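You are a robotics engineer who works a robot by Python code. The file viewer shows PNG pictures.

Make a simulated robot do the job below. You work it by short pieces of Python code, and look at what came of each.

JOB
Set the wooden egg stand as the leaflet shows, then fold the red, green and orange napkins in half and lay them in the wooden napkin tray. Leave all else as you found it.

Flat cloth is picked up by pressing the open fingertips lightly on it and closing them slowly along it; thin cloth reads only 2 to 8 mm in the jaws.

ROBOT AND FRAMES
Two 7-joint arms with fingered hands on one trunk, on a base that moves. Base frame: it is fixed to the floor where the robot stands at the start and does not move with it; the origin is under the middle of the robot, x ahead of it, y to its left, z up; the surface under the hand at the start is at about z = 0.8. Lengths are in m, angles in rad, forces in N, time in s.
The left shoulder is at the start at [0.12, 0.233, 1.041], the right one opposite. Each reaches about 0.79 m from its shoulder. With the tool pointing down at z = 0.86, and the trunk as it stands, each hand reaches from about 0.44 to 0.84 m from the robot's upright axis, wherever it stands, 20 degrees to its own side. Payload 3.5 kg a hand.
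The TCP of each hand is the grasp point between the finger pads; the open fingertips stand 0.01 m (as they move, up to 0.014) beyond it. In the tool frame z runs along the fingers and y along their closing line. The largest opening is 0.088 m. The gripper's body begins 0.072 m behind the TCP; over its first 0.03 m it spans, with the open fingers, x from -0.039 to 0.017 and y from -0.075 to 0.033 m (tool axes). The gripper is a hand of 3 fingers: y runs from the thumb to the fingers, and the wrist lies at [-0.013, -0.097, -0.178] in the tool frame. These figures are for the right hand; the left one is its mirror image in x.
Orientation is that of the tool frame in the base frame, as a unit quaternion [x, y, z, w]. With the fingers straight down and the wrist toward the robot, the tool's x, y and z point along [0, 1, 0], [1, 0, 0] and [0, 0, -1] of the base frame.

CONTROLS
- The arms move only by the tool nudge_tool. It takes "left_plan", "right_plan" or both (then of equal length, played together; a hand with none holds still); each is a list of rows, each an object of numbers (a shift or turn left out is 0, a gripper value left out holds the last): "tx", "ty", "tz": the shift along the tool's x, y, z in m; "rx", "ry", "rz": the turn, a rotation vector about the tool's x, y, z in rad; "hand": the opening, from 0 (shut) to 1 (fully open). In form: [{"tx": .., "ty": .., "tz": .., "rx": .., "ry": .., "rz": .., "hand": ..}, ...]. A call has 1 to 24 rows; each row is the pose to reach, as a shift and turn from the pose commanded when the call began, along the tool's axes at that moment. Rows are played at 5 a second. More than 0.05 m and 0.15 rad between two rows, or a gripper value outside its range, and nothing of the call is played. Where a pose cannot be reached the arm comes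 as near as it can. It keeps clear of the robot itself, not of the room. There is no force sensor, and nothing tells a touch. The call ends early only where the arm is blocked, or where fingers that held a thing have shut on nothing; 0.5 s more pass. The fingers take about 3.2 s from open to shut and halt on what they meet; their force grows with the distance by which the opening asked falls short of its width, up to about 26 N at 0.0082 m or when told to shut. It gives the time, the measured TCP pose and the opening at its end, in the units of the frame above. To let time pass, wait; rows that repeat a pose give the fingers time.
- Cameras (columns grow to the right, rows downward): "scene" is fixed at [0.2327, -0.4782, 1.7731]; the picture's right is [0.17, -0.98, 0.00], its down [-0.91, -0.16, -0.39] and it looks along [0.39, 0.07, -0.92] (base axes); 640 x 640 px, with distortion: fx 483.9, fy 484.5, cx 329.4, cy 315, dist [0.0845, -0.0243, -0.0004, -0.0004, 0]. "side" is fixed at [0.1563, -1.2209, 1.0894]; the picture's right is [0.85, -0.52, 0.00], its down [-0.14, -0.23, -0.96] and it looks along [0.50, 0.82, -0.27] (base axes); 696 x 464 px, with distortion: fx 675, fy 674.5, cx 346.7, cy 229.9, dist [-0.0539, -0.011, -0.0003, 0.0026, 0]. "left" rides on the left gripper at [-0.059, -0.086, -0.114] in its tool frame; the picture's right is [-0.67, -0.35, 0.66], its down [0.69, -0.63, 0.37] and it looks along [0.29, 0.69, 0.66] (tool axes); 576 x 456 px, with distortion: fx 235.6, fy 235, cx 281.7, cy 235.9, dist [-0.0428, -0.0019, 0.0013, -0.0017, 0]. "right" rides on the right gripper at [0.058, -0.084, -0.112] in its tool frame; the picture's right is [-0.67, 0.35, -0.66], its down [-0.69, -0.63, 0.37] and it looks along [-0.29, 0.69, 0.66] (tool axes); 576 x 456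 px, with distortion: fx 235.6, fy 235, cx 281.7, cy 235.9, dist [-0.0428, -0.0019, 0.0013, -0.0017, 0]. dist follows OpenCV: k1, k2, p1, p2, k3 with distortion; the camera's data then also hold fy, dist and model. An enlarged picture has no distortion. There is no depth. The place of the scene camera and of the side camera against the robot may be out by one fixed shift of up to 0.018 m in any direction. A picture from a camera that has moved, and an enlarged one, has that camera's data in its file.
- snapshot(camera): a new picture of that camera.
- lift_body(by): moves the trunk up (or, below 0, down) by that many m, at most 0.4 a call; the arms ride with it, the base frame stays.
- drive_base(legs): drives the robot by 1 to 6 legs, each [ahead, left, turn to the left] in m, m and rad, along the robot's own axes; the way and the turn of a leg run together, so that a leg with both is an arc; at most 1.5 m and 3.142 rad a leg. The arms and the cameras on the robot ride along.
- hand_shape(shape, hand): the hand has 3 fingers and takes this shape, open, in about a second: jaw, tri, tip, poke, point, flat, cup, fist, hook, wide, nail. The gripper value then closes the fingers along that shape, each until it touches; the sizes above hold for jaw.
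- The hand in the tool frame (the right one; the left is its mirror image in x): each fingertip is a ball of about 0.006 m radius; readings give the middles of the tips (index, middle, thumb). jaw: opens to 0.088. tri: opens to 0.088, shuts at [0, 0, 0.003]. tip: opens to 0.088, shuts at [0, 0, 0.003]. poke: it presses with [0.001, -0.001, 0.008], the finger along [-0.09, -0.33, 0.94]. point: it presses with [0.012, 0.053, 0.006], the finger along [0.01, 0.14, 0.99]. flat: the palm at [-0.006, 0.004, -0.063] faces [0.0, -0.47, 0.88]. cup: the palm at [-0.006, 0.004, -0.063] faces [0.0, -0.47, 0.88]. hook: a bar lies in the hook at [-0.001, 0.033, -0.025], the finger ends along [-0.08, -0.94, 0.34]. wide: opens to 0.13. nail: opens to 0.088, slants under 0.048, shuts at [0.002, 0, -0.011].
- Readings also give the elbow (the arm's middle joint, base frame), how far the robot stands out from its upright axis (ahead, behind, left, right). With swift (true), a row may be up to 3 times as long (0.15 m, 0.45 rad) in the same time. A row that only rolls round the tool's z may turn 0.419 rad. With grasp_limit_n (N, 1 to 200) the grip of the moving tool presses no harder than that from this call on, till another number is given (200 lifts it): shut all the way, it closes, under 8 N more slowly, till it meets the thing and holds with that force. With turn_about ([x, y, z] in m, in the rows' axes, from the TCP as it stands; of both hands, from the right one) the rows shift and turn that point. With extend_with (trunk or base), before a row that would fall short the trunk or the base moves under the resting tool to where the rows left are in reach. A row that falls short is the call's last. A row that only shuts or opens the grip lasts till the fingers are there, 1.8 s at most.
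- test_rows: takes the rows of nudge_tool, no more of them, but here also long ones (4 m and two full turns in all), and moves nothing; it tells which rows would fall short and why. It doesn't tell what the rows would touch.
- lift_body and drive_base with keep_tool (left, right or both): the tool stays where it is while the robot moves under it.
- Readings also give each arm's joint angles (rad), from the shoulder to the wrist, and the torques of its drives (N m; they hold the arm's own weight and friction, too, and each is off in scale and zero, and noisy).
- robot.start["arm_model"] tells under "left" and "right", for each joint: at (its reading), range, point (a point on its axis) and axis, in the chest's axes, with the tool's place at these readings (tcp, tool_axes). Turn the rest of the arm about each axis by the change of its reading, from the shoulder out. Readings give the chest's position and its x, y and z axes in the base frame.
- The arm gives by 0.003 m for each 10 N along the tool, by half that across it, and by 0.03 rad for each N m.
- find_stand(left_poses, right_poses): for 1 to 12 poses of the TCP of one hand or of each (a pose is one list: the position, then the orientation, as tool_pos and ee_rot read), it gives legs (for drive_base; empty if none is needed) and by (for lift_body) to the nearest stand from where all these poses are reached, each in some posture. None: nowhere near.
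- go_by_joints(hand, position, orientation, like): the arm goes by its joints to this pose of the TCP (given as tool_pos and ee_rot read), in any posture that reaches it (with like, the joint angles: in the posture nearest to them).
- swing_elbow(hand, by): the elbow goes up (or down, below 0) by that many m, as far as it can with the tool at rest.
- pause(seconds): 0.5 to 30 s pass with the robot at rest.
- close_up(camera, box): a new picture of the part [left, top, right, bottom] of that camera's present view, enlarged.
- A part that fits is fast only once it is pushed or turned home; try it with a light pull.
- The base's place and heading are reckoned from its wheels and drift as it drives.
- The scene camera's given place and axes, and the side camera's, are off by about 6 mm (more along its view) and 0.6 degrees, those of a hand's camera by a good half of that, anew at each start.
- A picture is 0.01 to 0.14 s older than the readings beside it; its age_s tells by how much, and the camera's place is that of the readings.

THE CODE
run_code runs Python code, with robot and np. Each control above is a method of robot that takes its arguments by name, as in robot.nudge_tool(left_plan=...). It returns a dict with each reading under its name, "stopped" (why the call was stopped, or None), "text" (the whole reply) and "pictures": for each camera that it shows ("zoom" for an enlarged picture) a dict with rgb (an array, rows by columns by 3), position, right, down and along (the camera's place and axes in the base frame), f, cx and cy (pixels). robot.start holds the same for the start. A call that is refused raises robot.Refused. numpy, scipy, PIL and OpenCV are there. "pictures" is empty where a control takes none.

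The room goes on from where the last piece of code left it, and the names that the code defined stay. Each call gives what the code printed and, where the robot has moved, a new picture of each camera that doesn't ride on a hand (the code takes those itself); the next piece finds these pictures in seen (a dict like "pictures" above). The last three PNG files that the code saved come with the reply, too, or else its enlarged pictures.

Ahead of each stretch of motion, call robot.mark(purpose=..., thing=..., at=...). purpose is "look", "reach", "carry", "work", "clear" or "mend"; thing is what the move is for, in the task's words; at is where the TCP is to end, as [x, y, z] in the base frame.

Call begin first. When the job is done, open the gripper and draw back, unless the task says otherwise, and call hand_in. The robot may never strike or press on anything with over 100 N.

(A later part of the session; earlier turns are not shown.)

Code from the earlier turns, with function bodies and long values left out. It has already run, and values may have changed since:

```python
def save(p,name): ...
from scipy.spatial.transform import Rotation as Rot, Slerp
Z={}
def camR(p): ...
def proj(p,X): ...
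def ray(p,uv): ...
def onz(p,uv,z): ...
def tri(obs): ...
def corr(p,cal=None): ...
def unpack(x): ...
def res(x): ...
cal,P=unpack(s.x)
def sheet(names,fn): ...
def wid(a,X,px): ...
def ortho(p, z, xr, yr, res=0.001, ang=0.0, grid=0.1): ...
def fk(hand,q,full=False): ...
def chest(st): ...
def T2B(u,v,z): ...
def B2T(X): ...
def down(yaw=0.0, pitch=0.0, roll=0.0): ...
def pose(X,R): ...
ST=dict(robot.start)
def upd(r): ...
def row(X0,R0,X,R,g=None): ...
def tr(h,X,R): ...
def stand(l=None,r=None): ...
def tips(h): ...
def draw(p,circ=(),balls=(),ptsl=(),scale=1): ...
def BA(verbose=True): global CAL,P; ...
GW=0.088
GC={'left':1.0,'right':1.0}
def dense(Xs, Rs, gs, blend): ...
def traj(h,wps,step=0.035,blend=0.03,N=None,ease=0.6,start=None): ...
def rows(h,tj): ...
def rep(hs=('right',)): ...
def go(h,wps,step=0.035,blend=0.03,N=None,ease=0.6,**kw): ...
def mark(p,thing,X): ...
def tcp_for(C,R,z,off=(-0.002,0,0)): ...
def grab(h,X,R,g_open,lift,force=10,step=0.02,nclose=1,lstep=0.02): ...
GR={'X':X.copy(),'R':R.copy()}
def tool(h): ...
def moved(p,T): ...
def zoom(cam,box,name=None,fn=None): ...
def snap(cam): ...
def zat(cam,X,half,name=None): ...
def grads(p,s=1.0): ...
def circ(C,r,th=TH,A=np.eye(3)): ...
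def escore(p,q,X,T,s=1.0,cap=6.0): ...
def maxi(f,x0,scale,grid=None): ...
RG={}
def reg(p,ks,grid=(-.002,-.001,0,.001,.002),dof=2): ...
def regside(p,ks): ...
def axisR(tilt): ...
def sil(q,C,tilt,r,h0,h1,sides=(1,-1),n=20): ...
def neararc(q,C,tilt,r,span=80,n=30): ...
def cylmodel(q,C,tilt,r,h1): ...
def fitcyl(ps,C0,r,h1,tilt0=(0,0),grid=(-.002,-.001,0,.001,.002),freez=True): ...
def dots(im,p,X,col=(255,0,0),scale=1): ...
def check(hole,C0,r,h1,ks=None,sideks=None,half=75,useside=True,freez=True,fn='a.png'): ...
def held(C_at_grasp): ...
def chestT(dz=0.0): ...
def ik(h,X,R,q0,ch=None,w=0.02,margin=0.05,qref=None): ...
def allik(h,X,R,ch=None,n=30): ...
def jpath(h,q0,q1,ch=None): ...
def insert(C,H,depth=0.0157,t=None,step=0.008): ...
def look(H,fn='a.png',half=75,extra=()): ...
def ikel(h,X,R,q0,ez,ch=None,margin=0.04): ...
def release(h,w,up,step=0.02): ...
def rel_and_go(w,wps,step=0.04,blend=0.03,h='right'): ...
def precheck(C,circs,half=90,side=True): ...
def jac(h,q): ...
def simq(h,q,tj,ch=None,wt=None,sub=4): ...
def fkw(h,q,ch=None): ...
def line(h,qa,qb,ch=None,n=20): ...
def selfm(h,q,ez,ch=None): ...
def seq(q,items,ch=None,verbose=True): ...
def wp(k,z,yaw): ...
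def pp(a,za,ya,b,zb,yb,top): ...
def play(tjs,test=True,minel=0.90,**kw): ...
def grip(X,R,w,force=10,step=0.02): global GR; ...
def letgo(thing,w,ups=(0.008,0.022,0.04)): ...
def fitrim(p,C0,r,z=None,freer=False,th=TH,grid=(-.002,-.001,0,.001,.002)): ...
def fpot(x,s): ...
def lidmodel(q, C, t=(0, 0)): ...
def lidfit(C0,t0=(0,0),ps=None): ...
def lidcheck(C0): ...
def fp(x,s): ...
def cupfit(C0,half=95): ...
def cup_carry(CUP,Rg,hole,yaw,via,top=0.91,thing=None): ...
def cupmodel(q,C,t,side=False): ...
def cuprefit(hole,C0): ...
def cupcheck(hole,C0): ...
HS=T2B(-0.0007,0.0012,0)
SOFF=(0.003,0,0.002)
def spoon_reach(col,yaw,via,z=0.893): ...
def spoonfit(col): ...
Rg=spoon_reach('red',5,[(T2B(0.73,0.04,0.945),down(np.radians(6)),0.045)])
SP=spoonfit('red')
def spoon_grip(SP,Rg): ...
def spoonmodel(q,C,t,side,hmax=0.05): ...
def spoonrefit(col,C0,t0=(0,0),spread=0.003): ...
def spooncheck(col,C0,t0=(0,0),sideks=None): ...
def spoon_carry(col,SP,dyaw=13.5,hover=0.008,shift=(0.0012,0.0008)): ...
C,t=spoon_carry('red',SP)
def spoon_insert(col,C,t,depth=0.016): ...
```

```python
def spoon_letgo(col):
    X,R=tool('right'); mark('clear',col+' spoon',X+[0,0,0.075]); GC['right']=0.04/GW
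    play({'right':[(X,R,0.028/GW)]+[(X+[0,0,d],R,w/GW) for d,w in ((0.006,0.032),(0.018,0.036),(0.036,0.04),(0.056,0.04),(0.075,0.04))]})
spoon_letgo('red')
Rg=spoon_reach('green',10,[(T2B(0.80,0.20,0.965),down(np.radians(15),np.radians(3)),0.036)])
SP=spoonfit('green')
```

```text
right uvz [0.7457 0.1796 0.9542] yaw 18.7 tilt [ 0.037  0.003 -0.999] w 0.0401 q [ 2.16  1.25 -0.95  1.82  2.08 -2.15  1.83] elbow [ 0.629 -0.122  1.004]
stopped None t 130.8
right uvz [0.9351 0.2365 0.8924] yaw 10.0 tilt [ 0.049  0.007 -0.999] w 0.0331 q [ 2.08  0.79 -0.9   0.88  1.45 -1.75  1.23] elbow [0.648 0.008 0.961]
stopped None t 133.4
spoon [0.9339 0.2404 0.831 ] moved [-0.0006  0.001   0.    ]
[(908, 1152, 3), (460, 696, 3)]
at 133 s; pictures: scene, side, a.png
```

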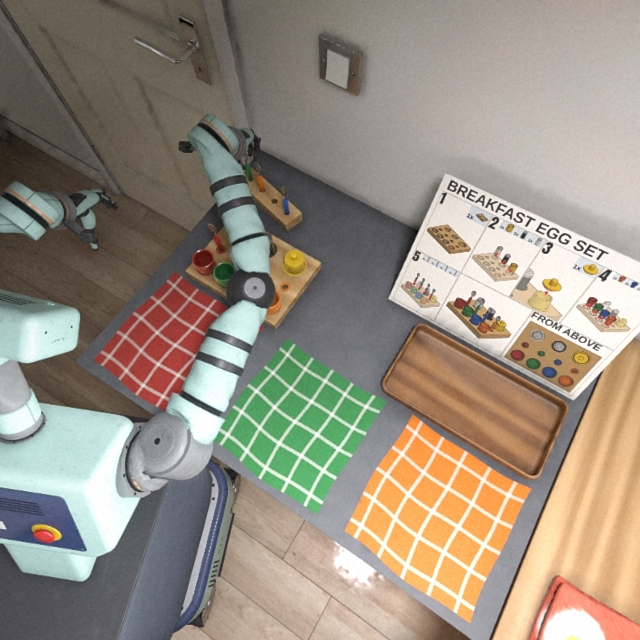

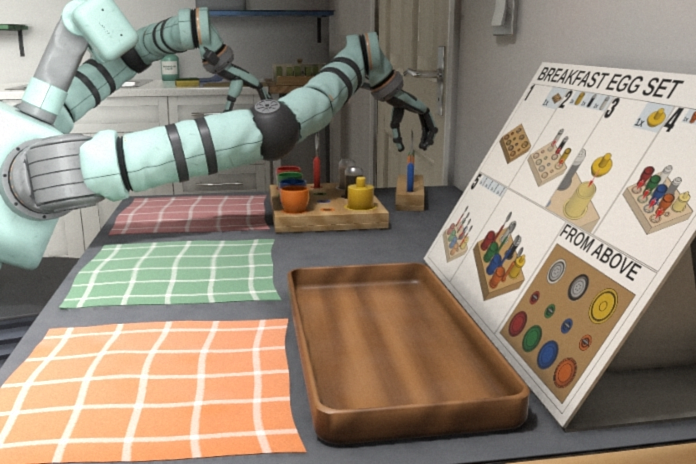

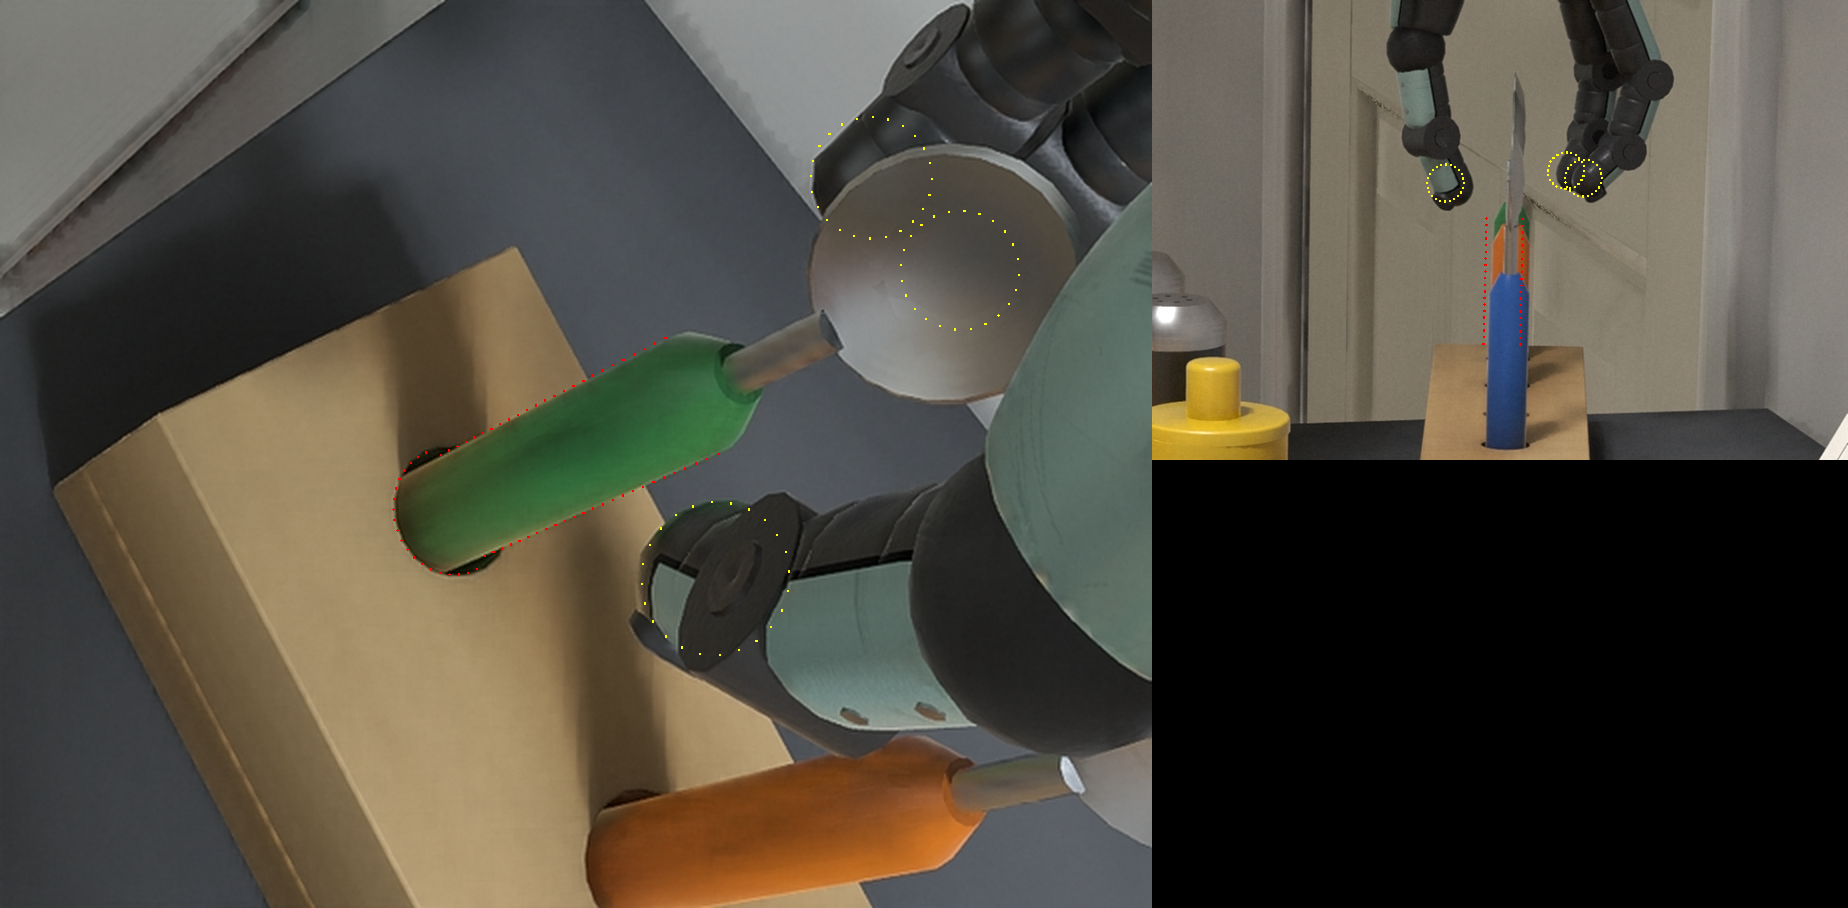

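```python
SOFF=(0.0027,-0.0012,0.002)
PLACED=[RG['sred'][0]]
def armclear(tj):
    cp,cR=chestT(); o=simq('right',ST['right_joint angles'],tj); m=1
    for q,el,e in o:
        ps=cp+fk('right',q,True)[2]@cR.T
        for a,b in ((ps[2],ps[3]),(ps[3],ps[4]),(ps[4],ps[5])):
            for H in PLACED:
                T=np.r_[H[:2],0.932]; s=np.clip((T-a)@(b-a)/((b-a)@(b-a)),0,1); m=min(m,np.linalg.norm(a+s*(b-a)-T)-0.048)
    return m
_play2=play
def play(tjs,**kw):
    if 'right' in tjs and PLACED:
        m=armclear(tjs['right']); print('arm to spoon tops %.3f'%m)
        if m<0.012: raise RuntimeError('arm too near a spoon')
    return _play2(tjs,**kw)
spoon_grip(SP,Rg)
```

```text
arm to spoon tops 0.051
right uvz [0.9353 0.2374 0.8773] yaw 10.0 tilt [ 0.049  0.007 -0.999] w 0.0015 q [ 2.05  0.8  -0.9   0.91  1.44 -1.73  1.24] elbow [0.649 0.004 0.952]
stopped None t 136.0
[[0.0052, 0.0088, 0.0046], [-0.0092, 0.0044, 0.0023], [-0.0006, -0.0093, 0.0033]]
[(908, 1152, 3), (460, 696, 3)]
at 136 s; pictures: scene, side, a.png
```

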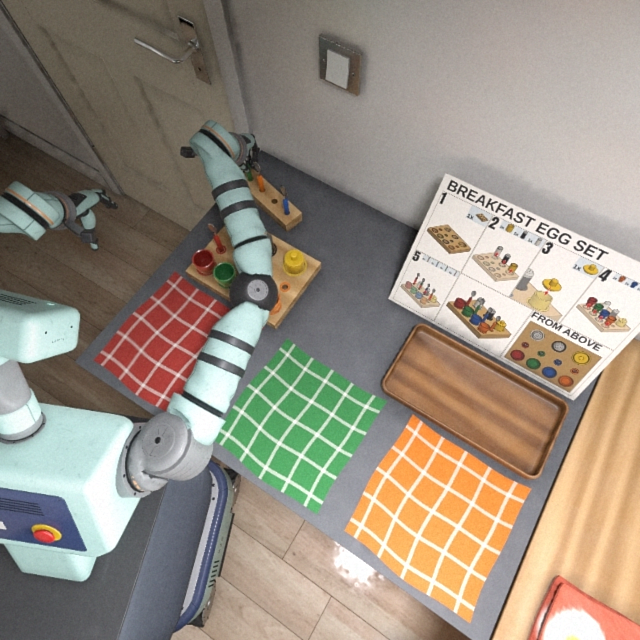

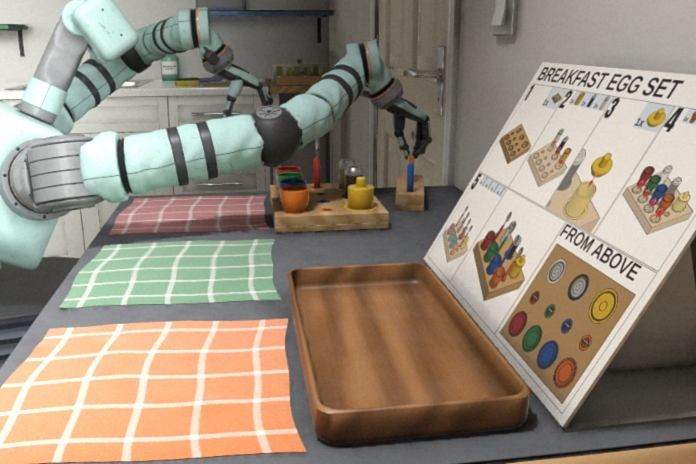

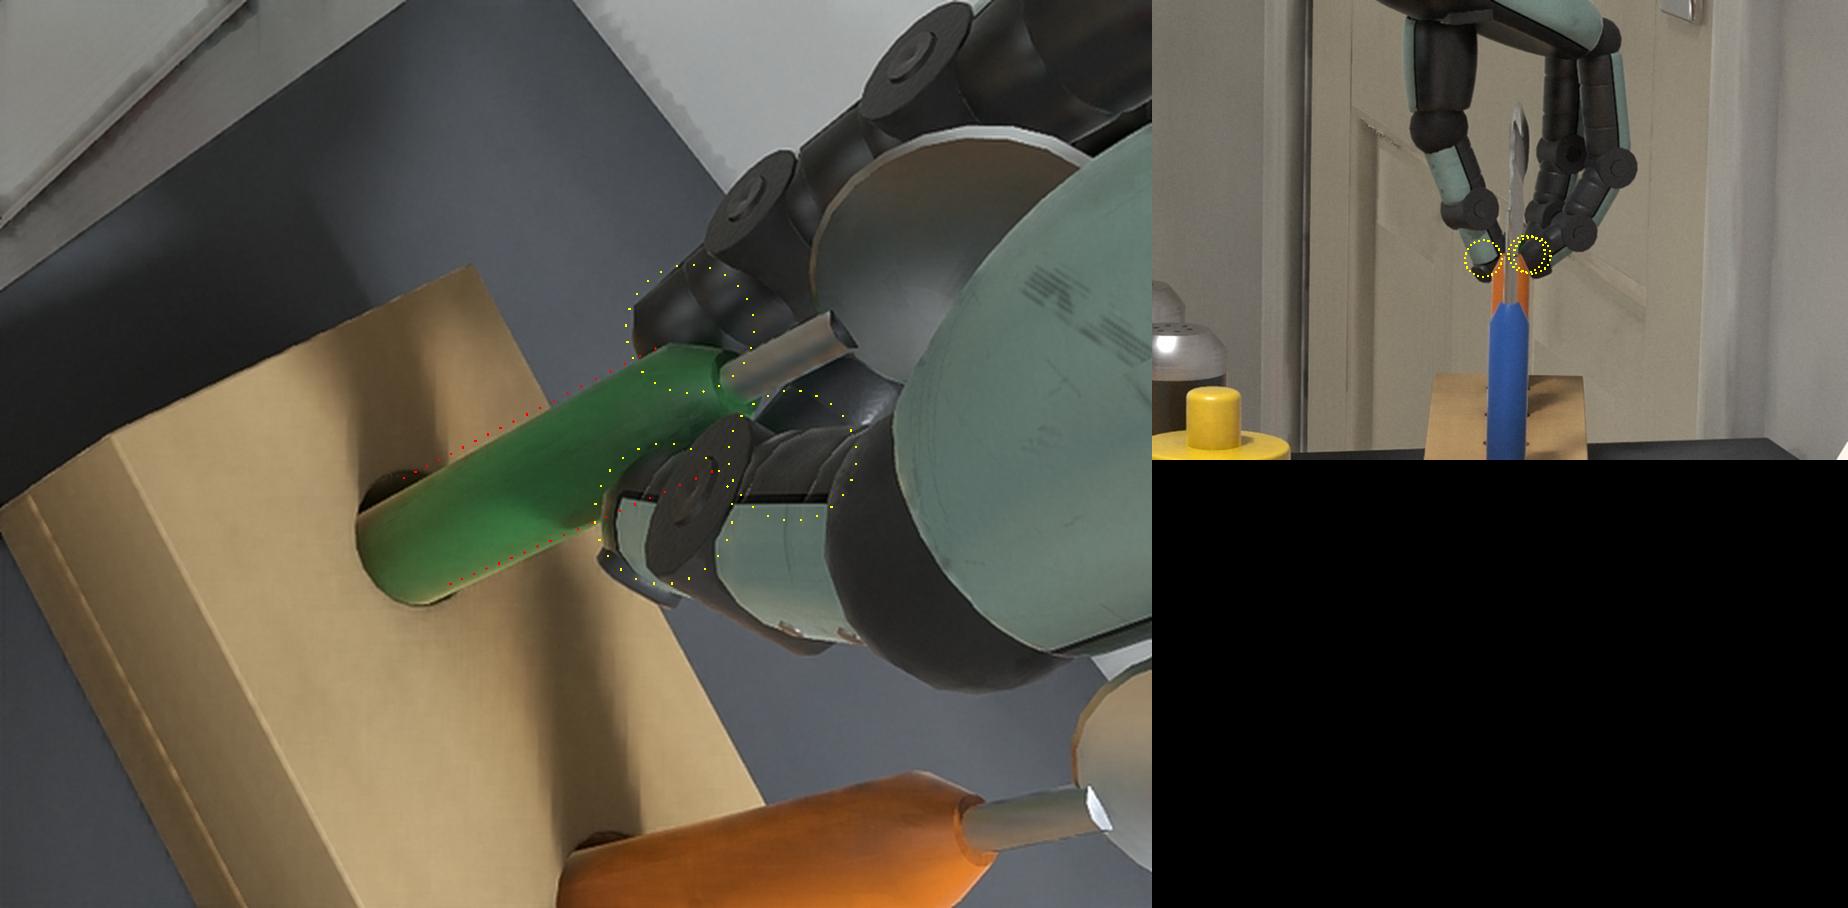

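```python
C,t=spoon_carry('green',SP,dyaw=11,shift=(0.0006,0.0006))
```

```text
arm to spoon tops 0.057
right uvz [0.7454 0.1203 0.9004] yaw 21.1 tilt [ 0.047  0.019 -0.999] w 0.0023 q [ 1.86  1.48 -0.77  2.04  1.96 -1.94  1.66] elbow [ 0.606 -0.194  0.968]
stopped None t 140.2
[[0.0052, 0.0088, 0.0046], [-0.0092, 0.0044, 0.0023], [0.0003, -0.0093, 0.0015]]
cam shifts [-0.0005  0.0009  0.    ] [-0.0003  0.      0.    ]
[599, 599, 598, 386, 385, 385, 359, 326, 161]
foot-hole uvz [-0.0019 -0.0037  0.005 ] tilt deg [2.9 3.3]
[(908, 1152, 3), (920, 800, 3)]
at 140 s; pictures: scene, side, a.png
```

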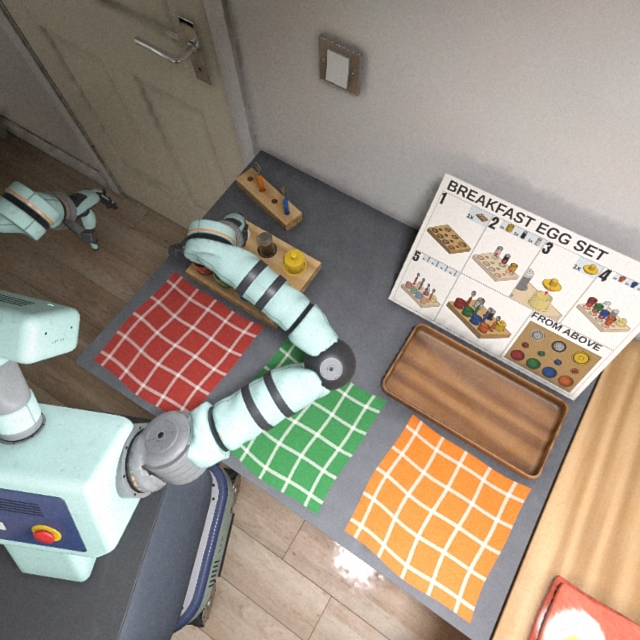

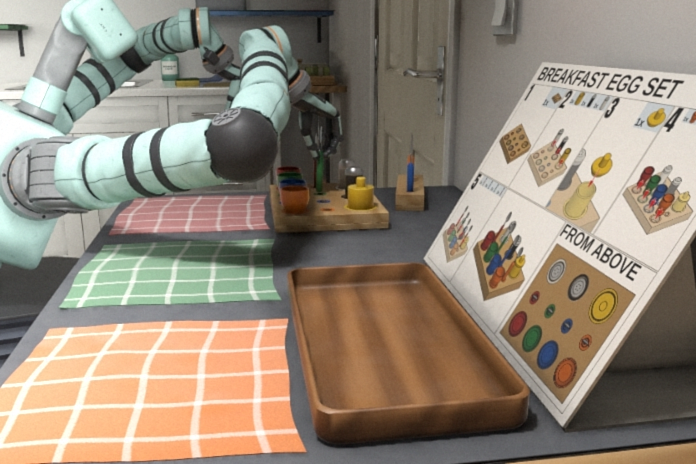

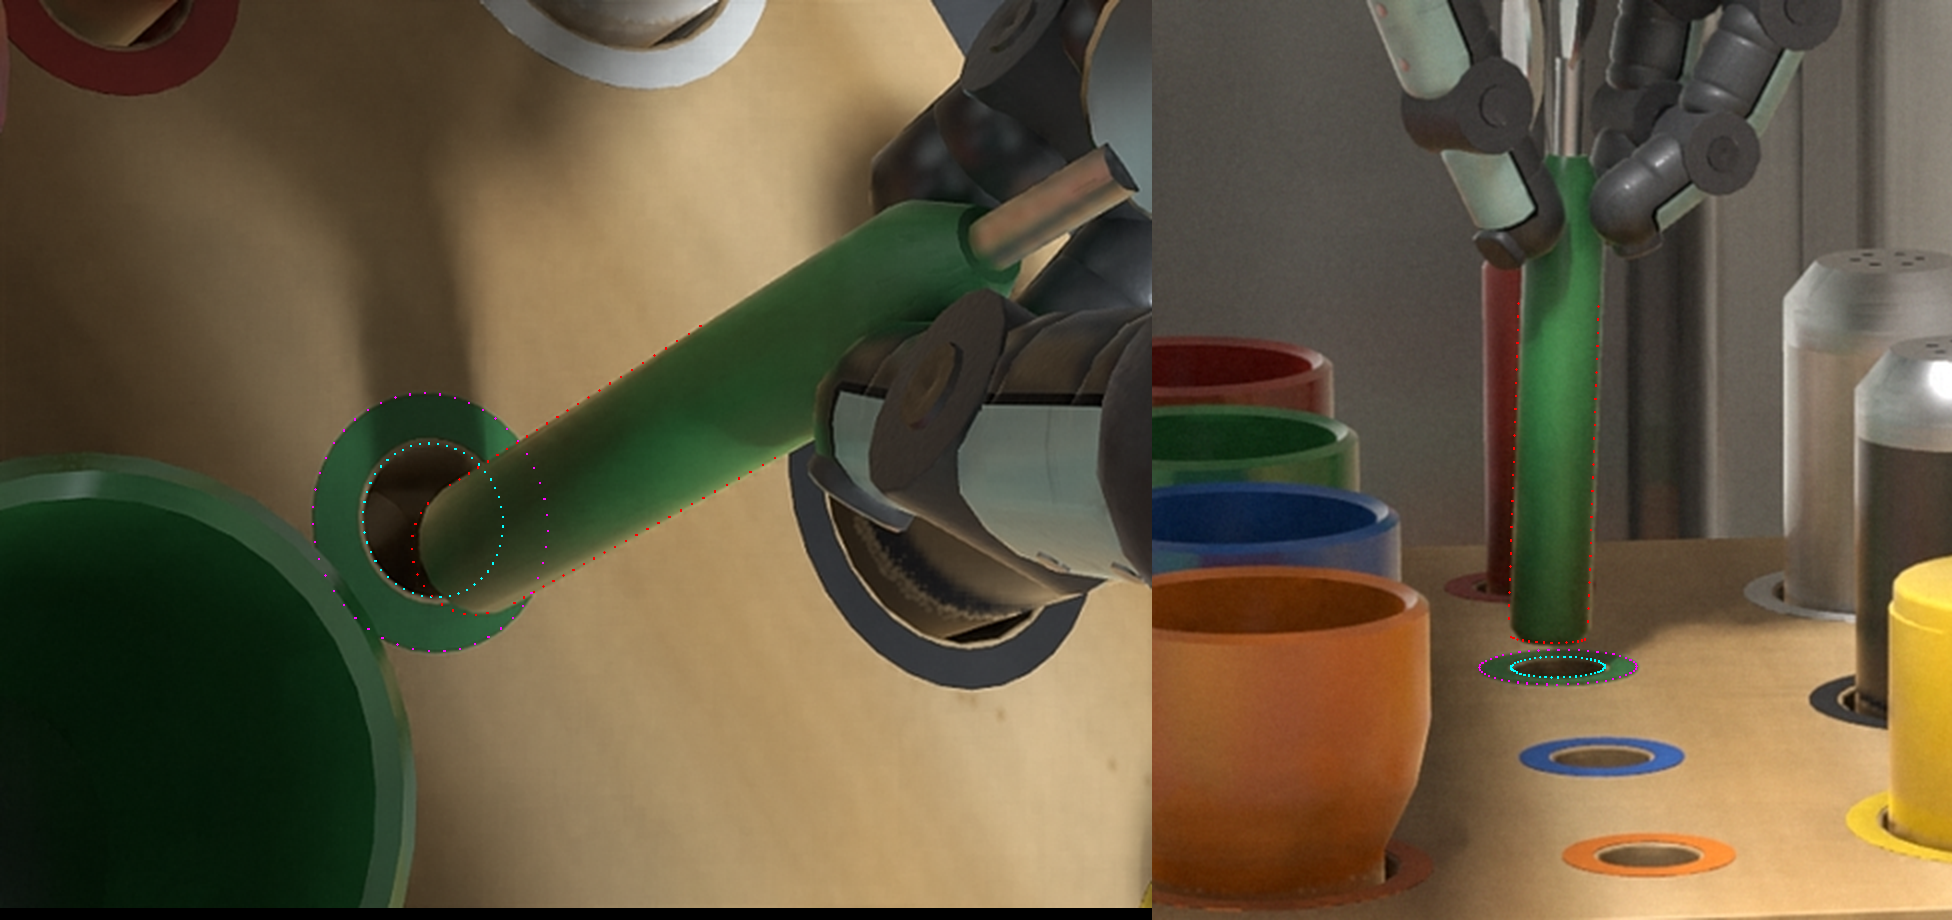

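```python
def align(col,C,t,hover=0.0028):
    H=RG['s'+col][0]; X,R=tool('right'); A=axisR(t).T; C2=H+[0,0,hover]
    X2=C2+A@(X-C); R2=A@R; sl=Slerp([0,1],Rot.from_matrix(np.array([R,R2])))
    play({'right':[(X+(X2-X)*s,sl([s]).as_matrix()[0],0.0) for s in (0.6,1.0)]})
    return spooncheck(col,C2)
C,t=align('green',C,t)
```

```text
arm to spoon tops 0.156
right uvz [0.7438 0.121  0.8991] yaw 20.9 tilt [ 0.098  0.073 -0.992] w 0.0023 q [ 1.8   1.51 -0.73  2.11  1.87 -1.85  1.66] elbow [ 0.6   -0.205  0.965]
stopped None t 140.9
cam shifts [-0.0004  0.0011  0.    ] [-0.0003  0.      0.    ]
[618, 618, 618, 545, 473, 456, 456, 409, 251]
foot-hole uvz [-0.      0.0005  0.0046] tilt deg [0.1 0.2]
[(908, 1152, 3), (920, 800, 3)]
at 141 s; pictures: scene, side, a.png
```

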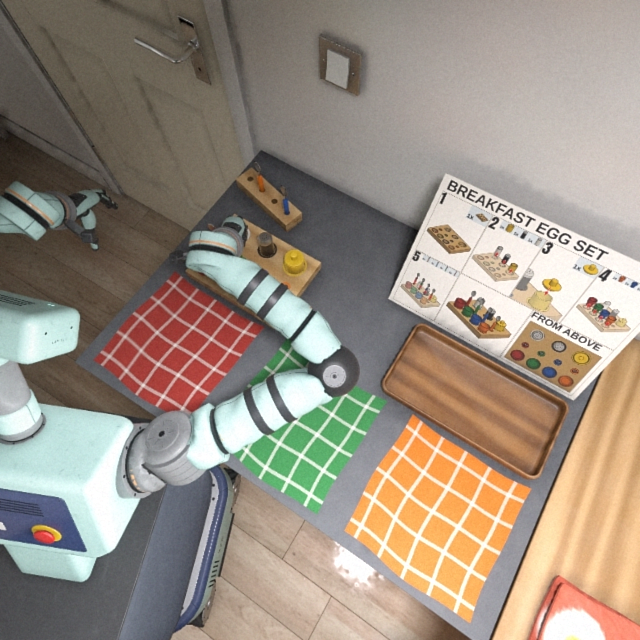

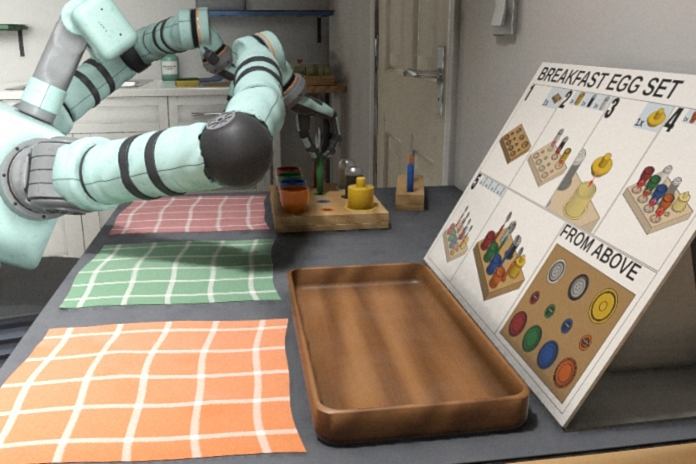

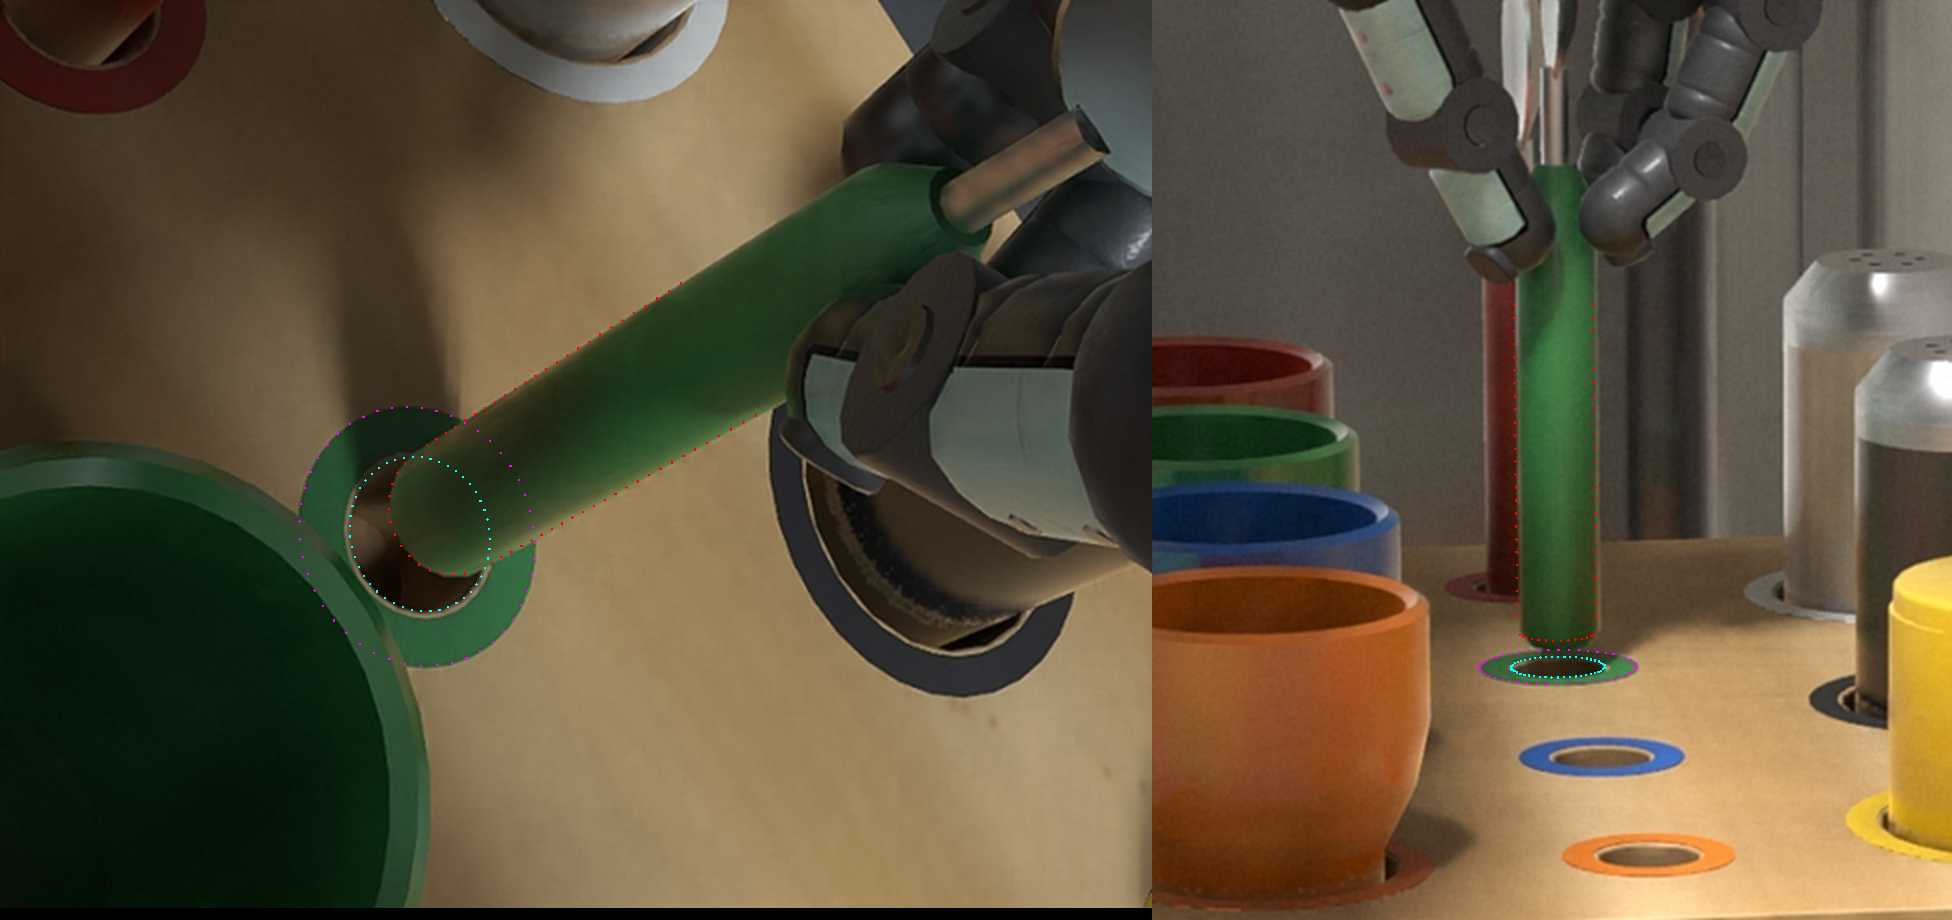

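```python
spoon_insert('green',C+T2B(0.0004,0,-0.0006),None)
```

```text
arm to spoon tops 0.145
right uvz [0.7436 0.1197 0.8794] yaw 20.9 tilt [ 0.098  0.073 -0.992] w 0.0015 q [ 1.74  1.53 -0.73  2.14  1.81 -1.79  1.66] elbow [ 0.597 -0.211  0.958]
stopped None t 142.3
[[0.0052, 0.0088, 0.0046], [-0.0092, 0.0044, 0.0023], [0.0004, -0.0086, 0.0027]]
[(454, 576, 3), (460, 696, 3)]
at 142 s; pictures: scene, side, a.png
```

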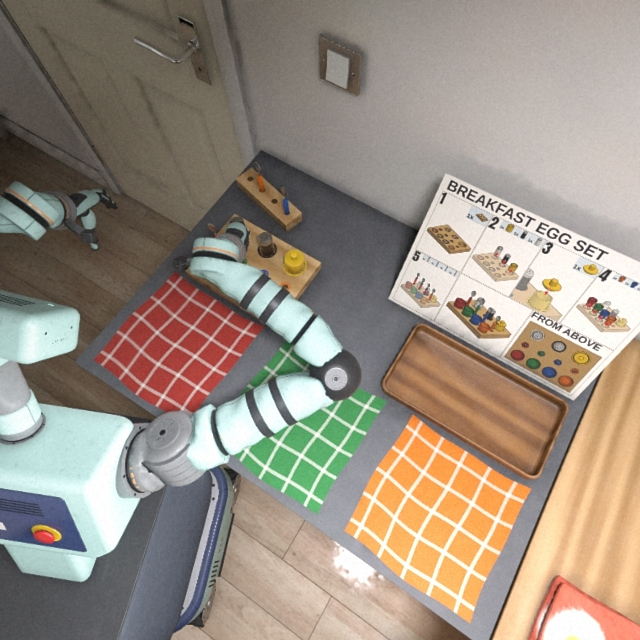

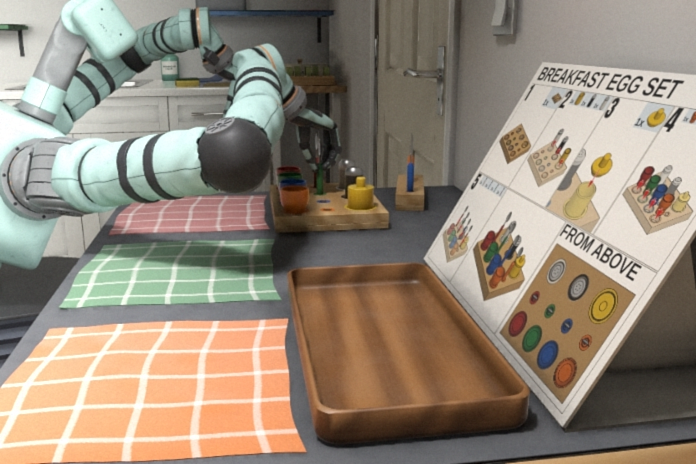

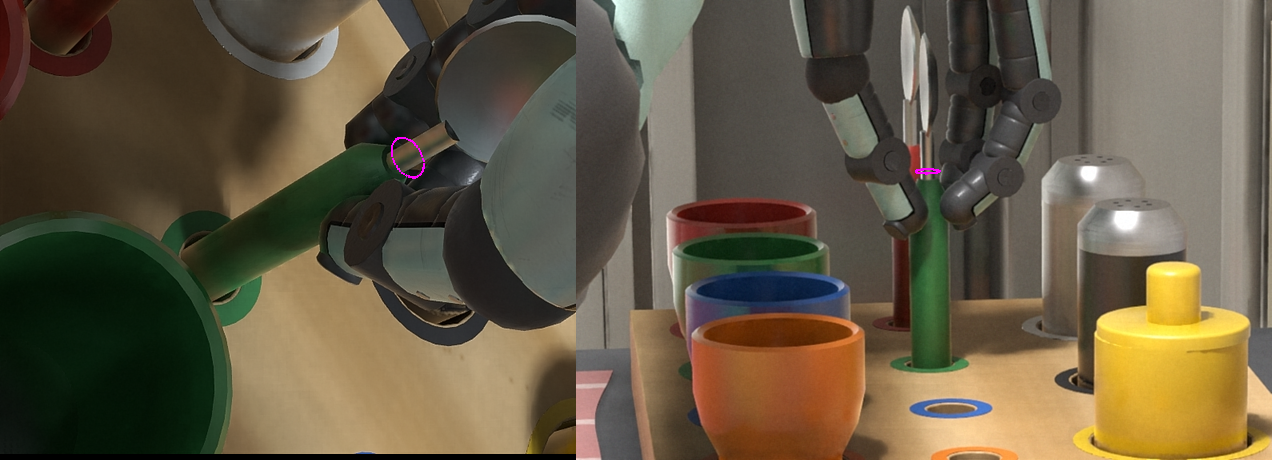

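```python
def tjpick(col,yaw):
    R=down(np.radians(yaw),np.radians(3)); Xg=tcp_for(P['h'+col]+HS,R,0.877,SOFF); X,R0=tool('right')
    return traj('right',[(np.r_[X[:2],0.96],R0),(np.r_[Xg[:2],0.96],R),(Xg,R)])
for col,oth in (('orange','sblue'),('blue','sorange'),('orange',None),('blue',None)):
    PLACED=[RG['sred'][0],RG['sgreen'][0]]+([RG[oth][0]] if oth else [])
    print(col,oth,round(armclear(tjpick(col,5)),3))
```

```text
orange sblue 0.011
blue sorange 0.022
orange None 0.038
blue None 0.08
at 142 s; pictures: none, as the robot has not moved
```

```python
PLACED=[RG['sred'][0],RG['sgreen'][0]]
spoon_letgo('green')
Rg=spoon_reach('orange',5,[(T2B(0.80,0.14,0.965),down(np.radians(15),np.radians(3)),0.036)])
SP=spoonfit('orange')
```

```text
arm to spoon tops 0.116
right uvz [0.7434 0.1197 0.9534] yaw 20.9 tilt [ 0.097  0.072 -0.993] w 0.0386 q [ 1.96  1.48 -0.74  2.    2.02 -1.99  1.67] elbow [ 0.603 -0.192  0.985]
stopped None t 145.0
arm to spoon tops 0.048
right uvz [0.9263 0.1948 0.8949] yaw 5.0 tilt [ 0.059  0.009 -0.998] w 0.0321 q [ 2.02  0.93 -0.9   1.09  1.51 -1.85  1.4 ] elbow [ 0.652 -0.037  0.956]
stopped None t 147.8
spoon [0.9235 0.1978 0.831 ] moved [-0.0012  0.0007  0.    ]
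[(908, 1152, 3), (460, 696, 3)]
at 148 s; pictures: scene, side, a.png
```

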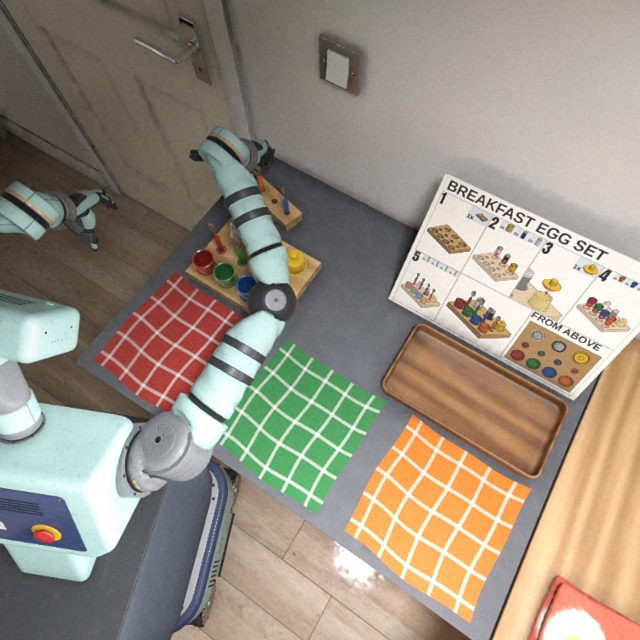

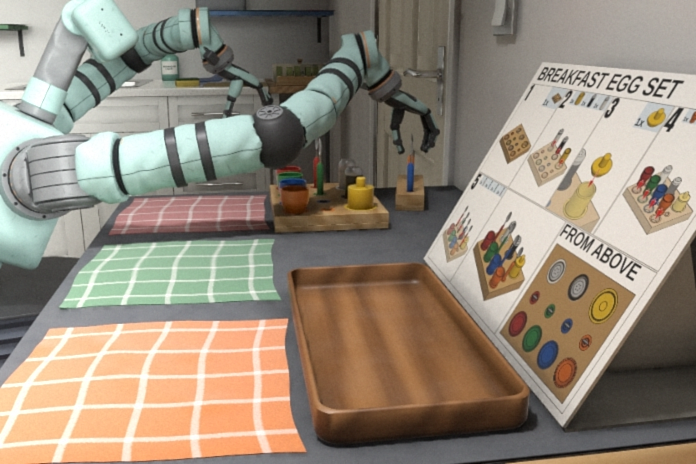

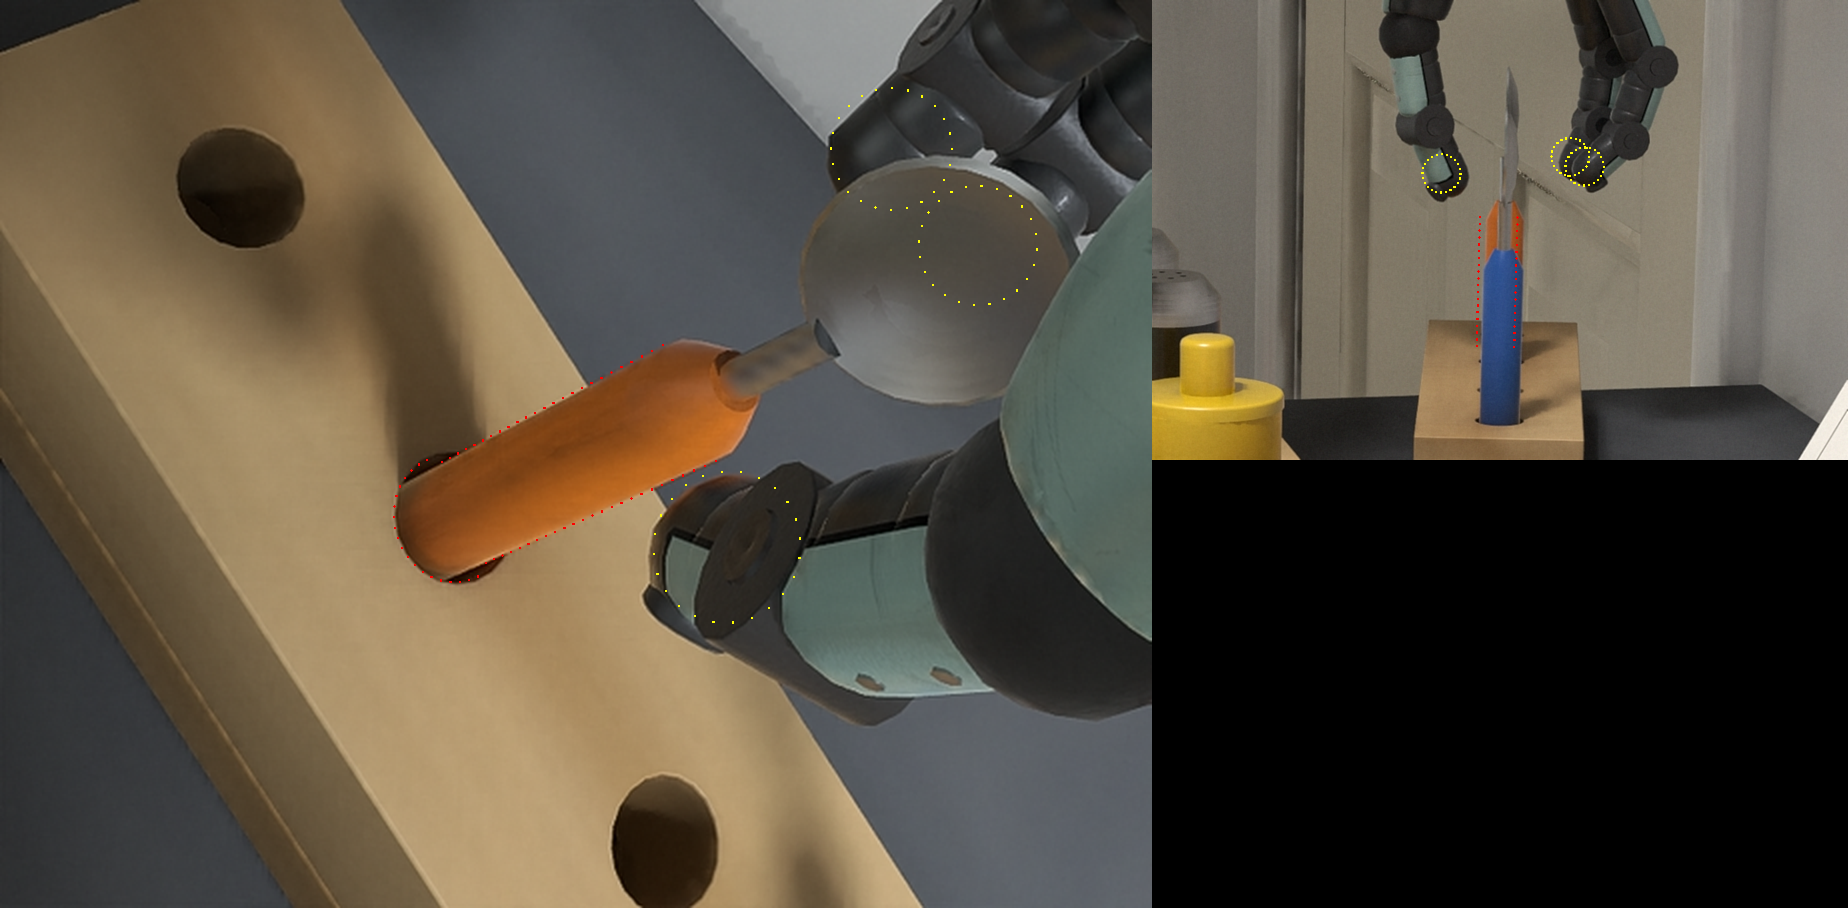

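```python
SOFF=(0.0027,-0.0005,0.002)
spoon_grip(SP,Rg)
```

```text
arm to spoon tops 0.038
right uvz [0.9235 0.1952 0.8761] yaw 5.0 tilt [ 0.051  0.007 -0.999] w 0.0032 q [ 1.98  0.94 -0.9   1.13  1.5  -1.84  1.43] elbow [ 0.653 -0.042  0.946]
stopped None t 150.8
[[0.0061, 0.0102, 0.0046], [-0.0085, 0.0005, 0.0023], [0.0003, -0.0075, 0.0029]]
[(908, 1152, 3), (460, 696, 3)]
at 151 s; pictures: scene, side, a.png
```

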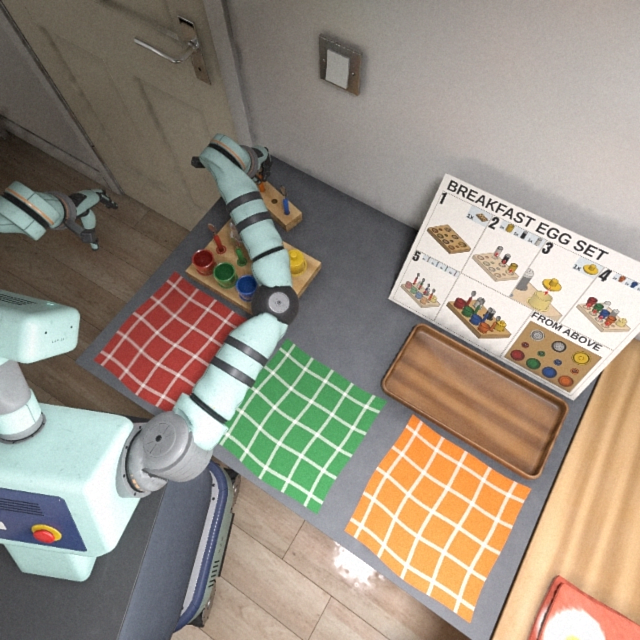

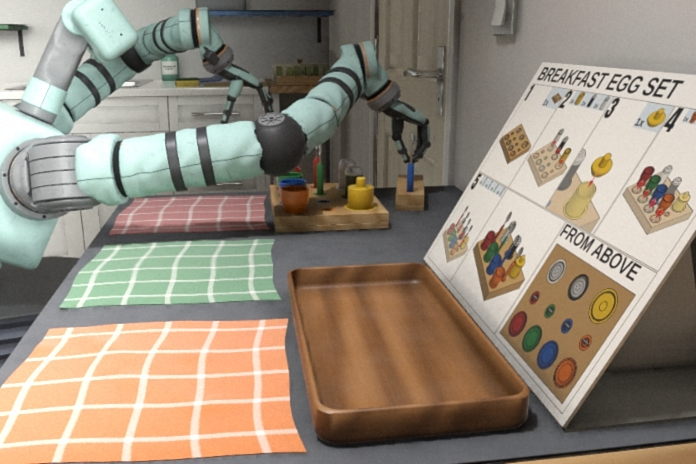

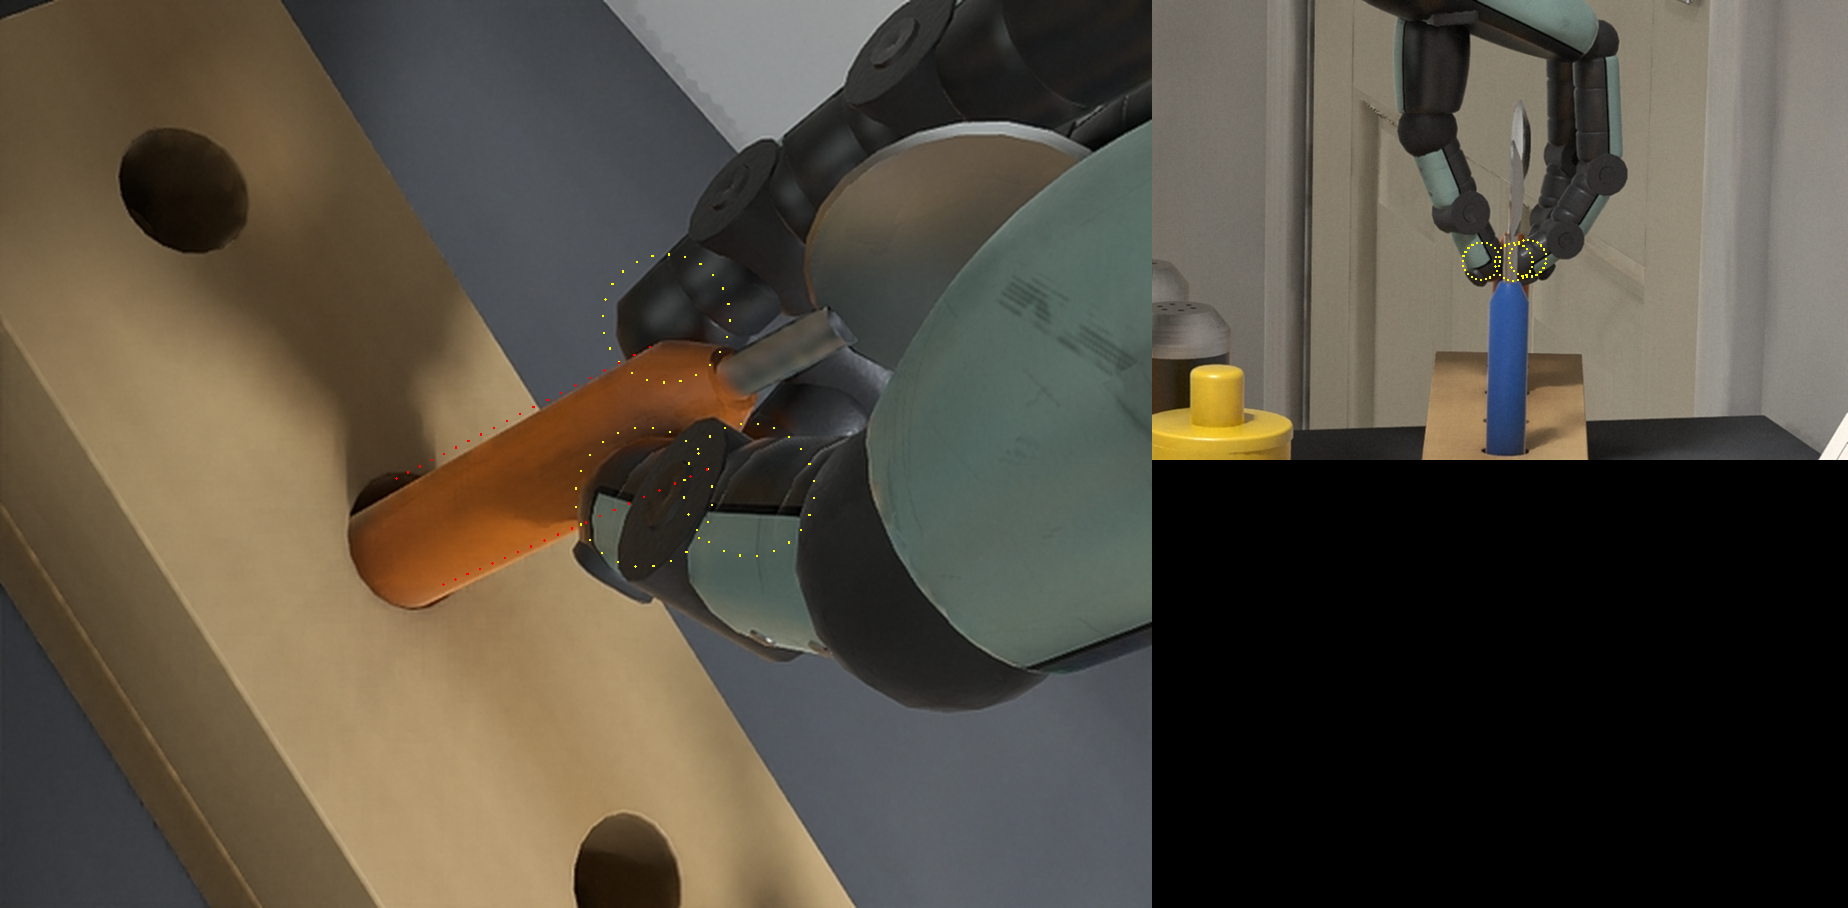

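```python
C,t=spoon_carry('orange',SP,dyaw=11,shift=(0.0006,0.0006))
```

```text
arm to spoon tops 0.044
right uvz [0.7441 0.0046 0.9019] yaw 15.9 tilt [ 0.046  0.009 -0.999] w 0.0009 q [ 1.65  1.93 -0.68  2.12  2.01 -1.61  1.37] elbow [ 0.51  -0.281  1.001]
stopped None t 155.4
[[0.0061, 0.0102, 0.0046], [-0.0085, 0.0005, 0.0023], [0.001, -0.0089, 0.0032]]
cam shifts [-0.0001  0.0011  0.    ] [-0.0004  0.0001  0.0001]
[618, 618, 618, 618, 618, 561, 384, 363, 357]
foot-hole uvz [0.0007 0.0005 0.0072] tilt deg [ 0.6 -0.3]
[(908, 1152, 3), (920, 800, 3)]
at 155 s; pictures: scene, side, a.png
```

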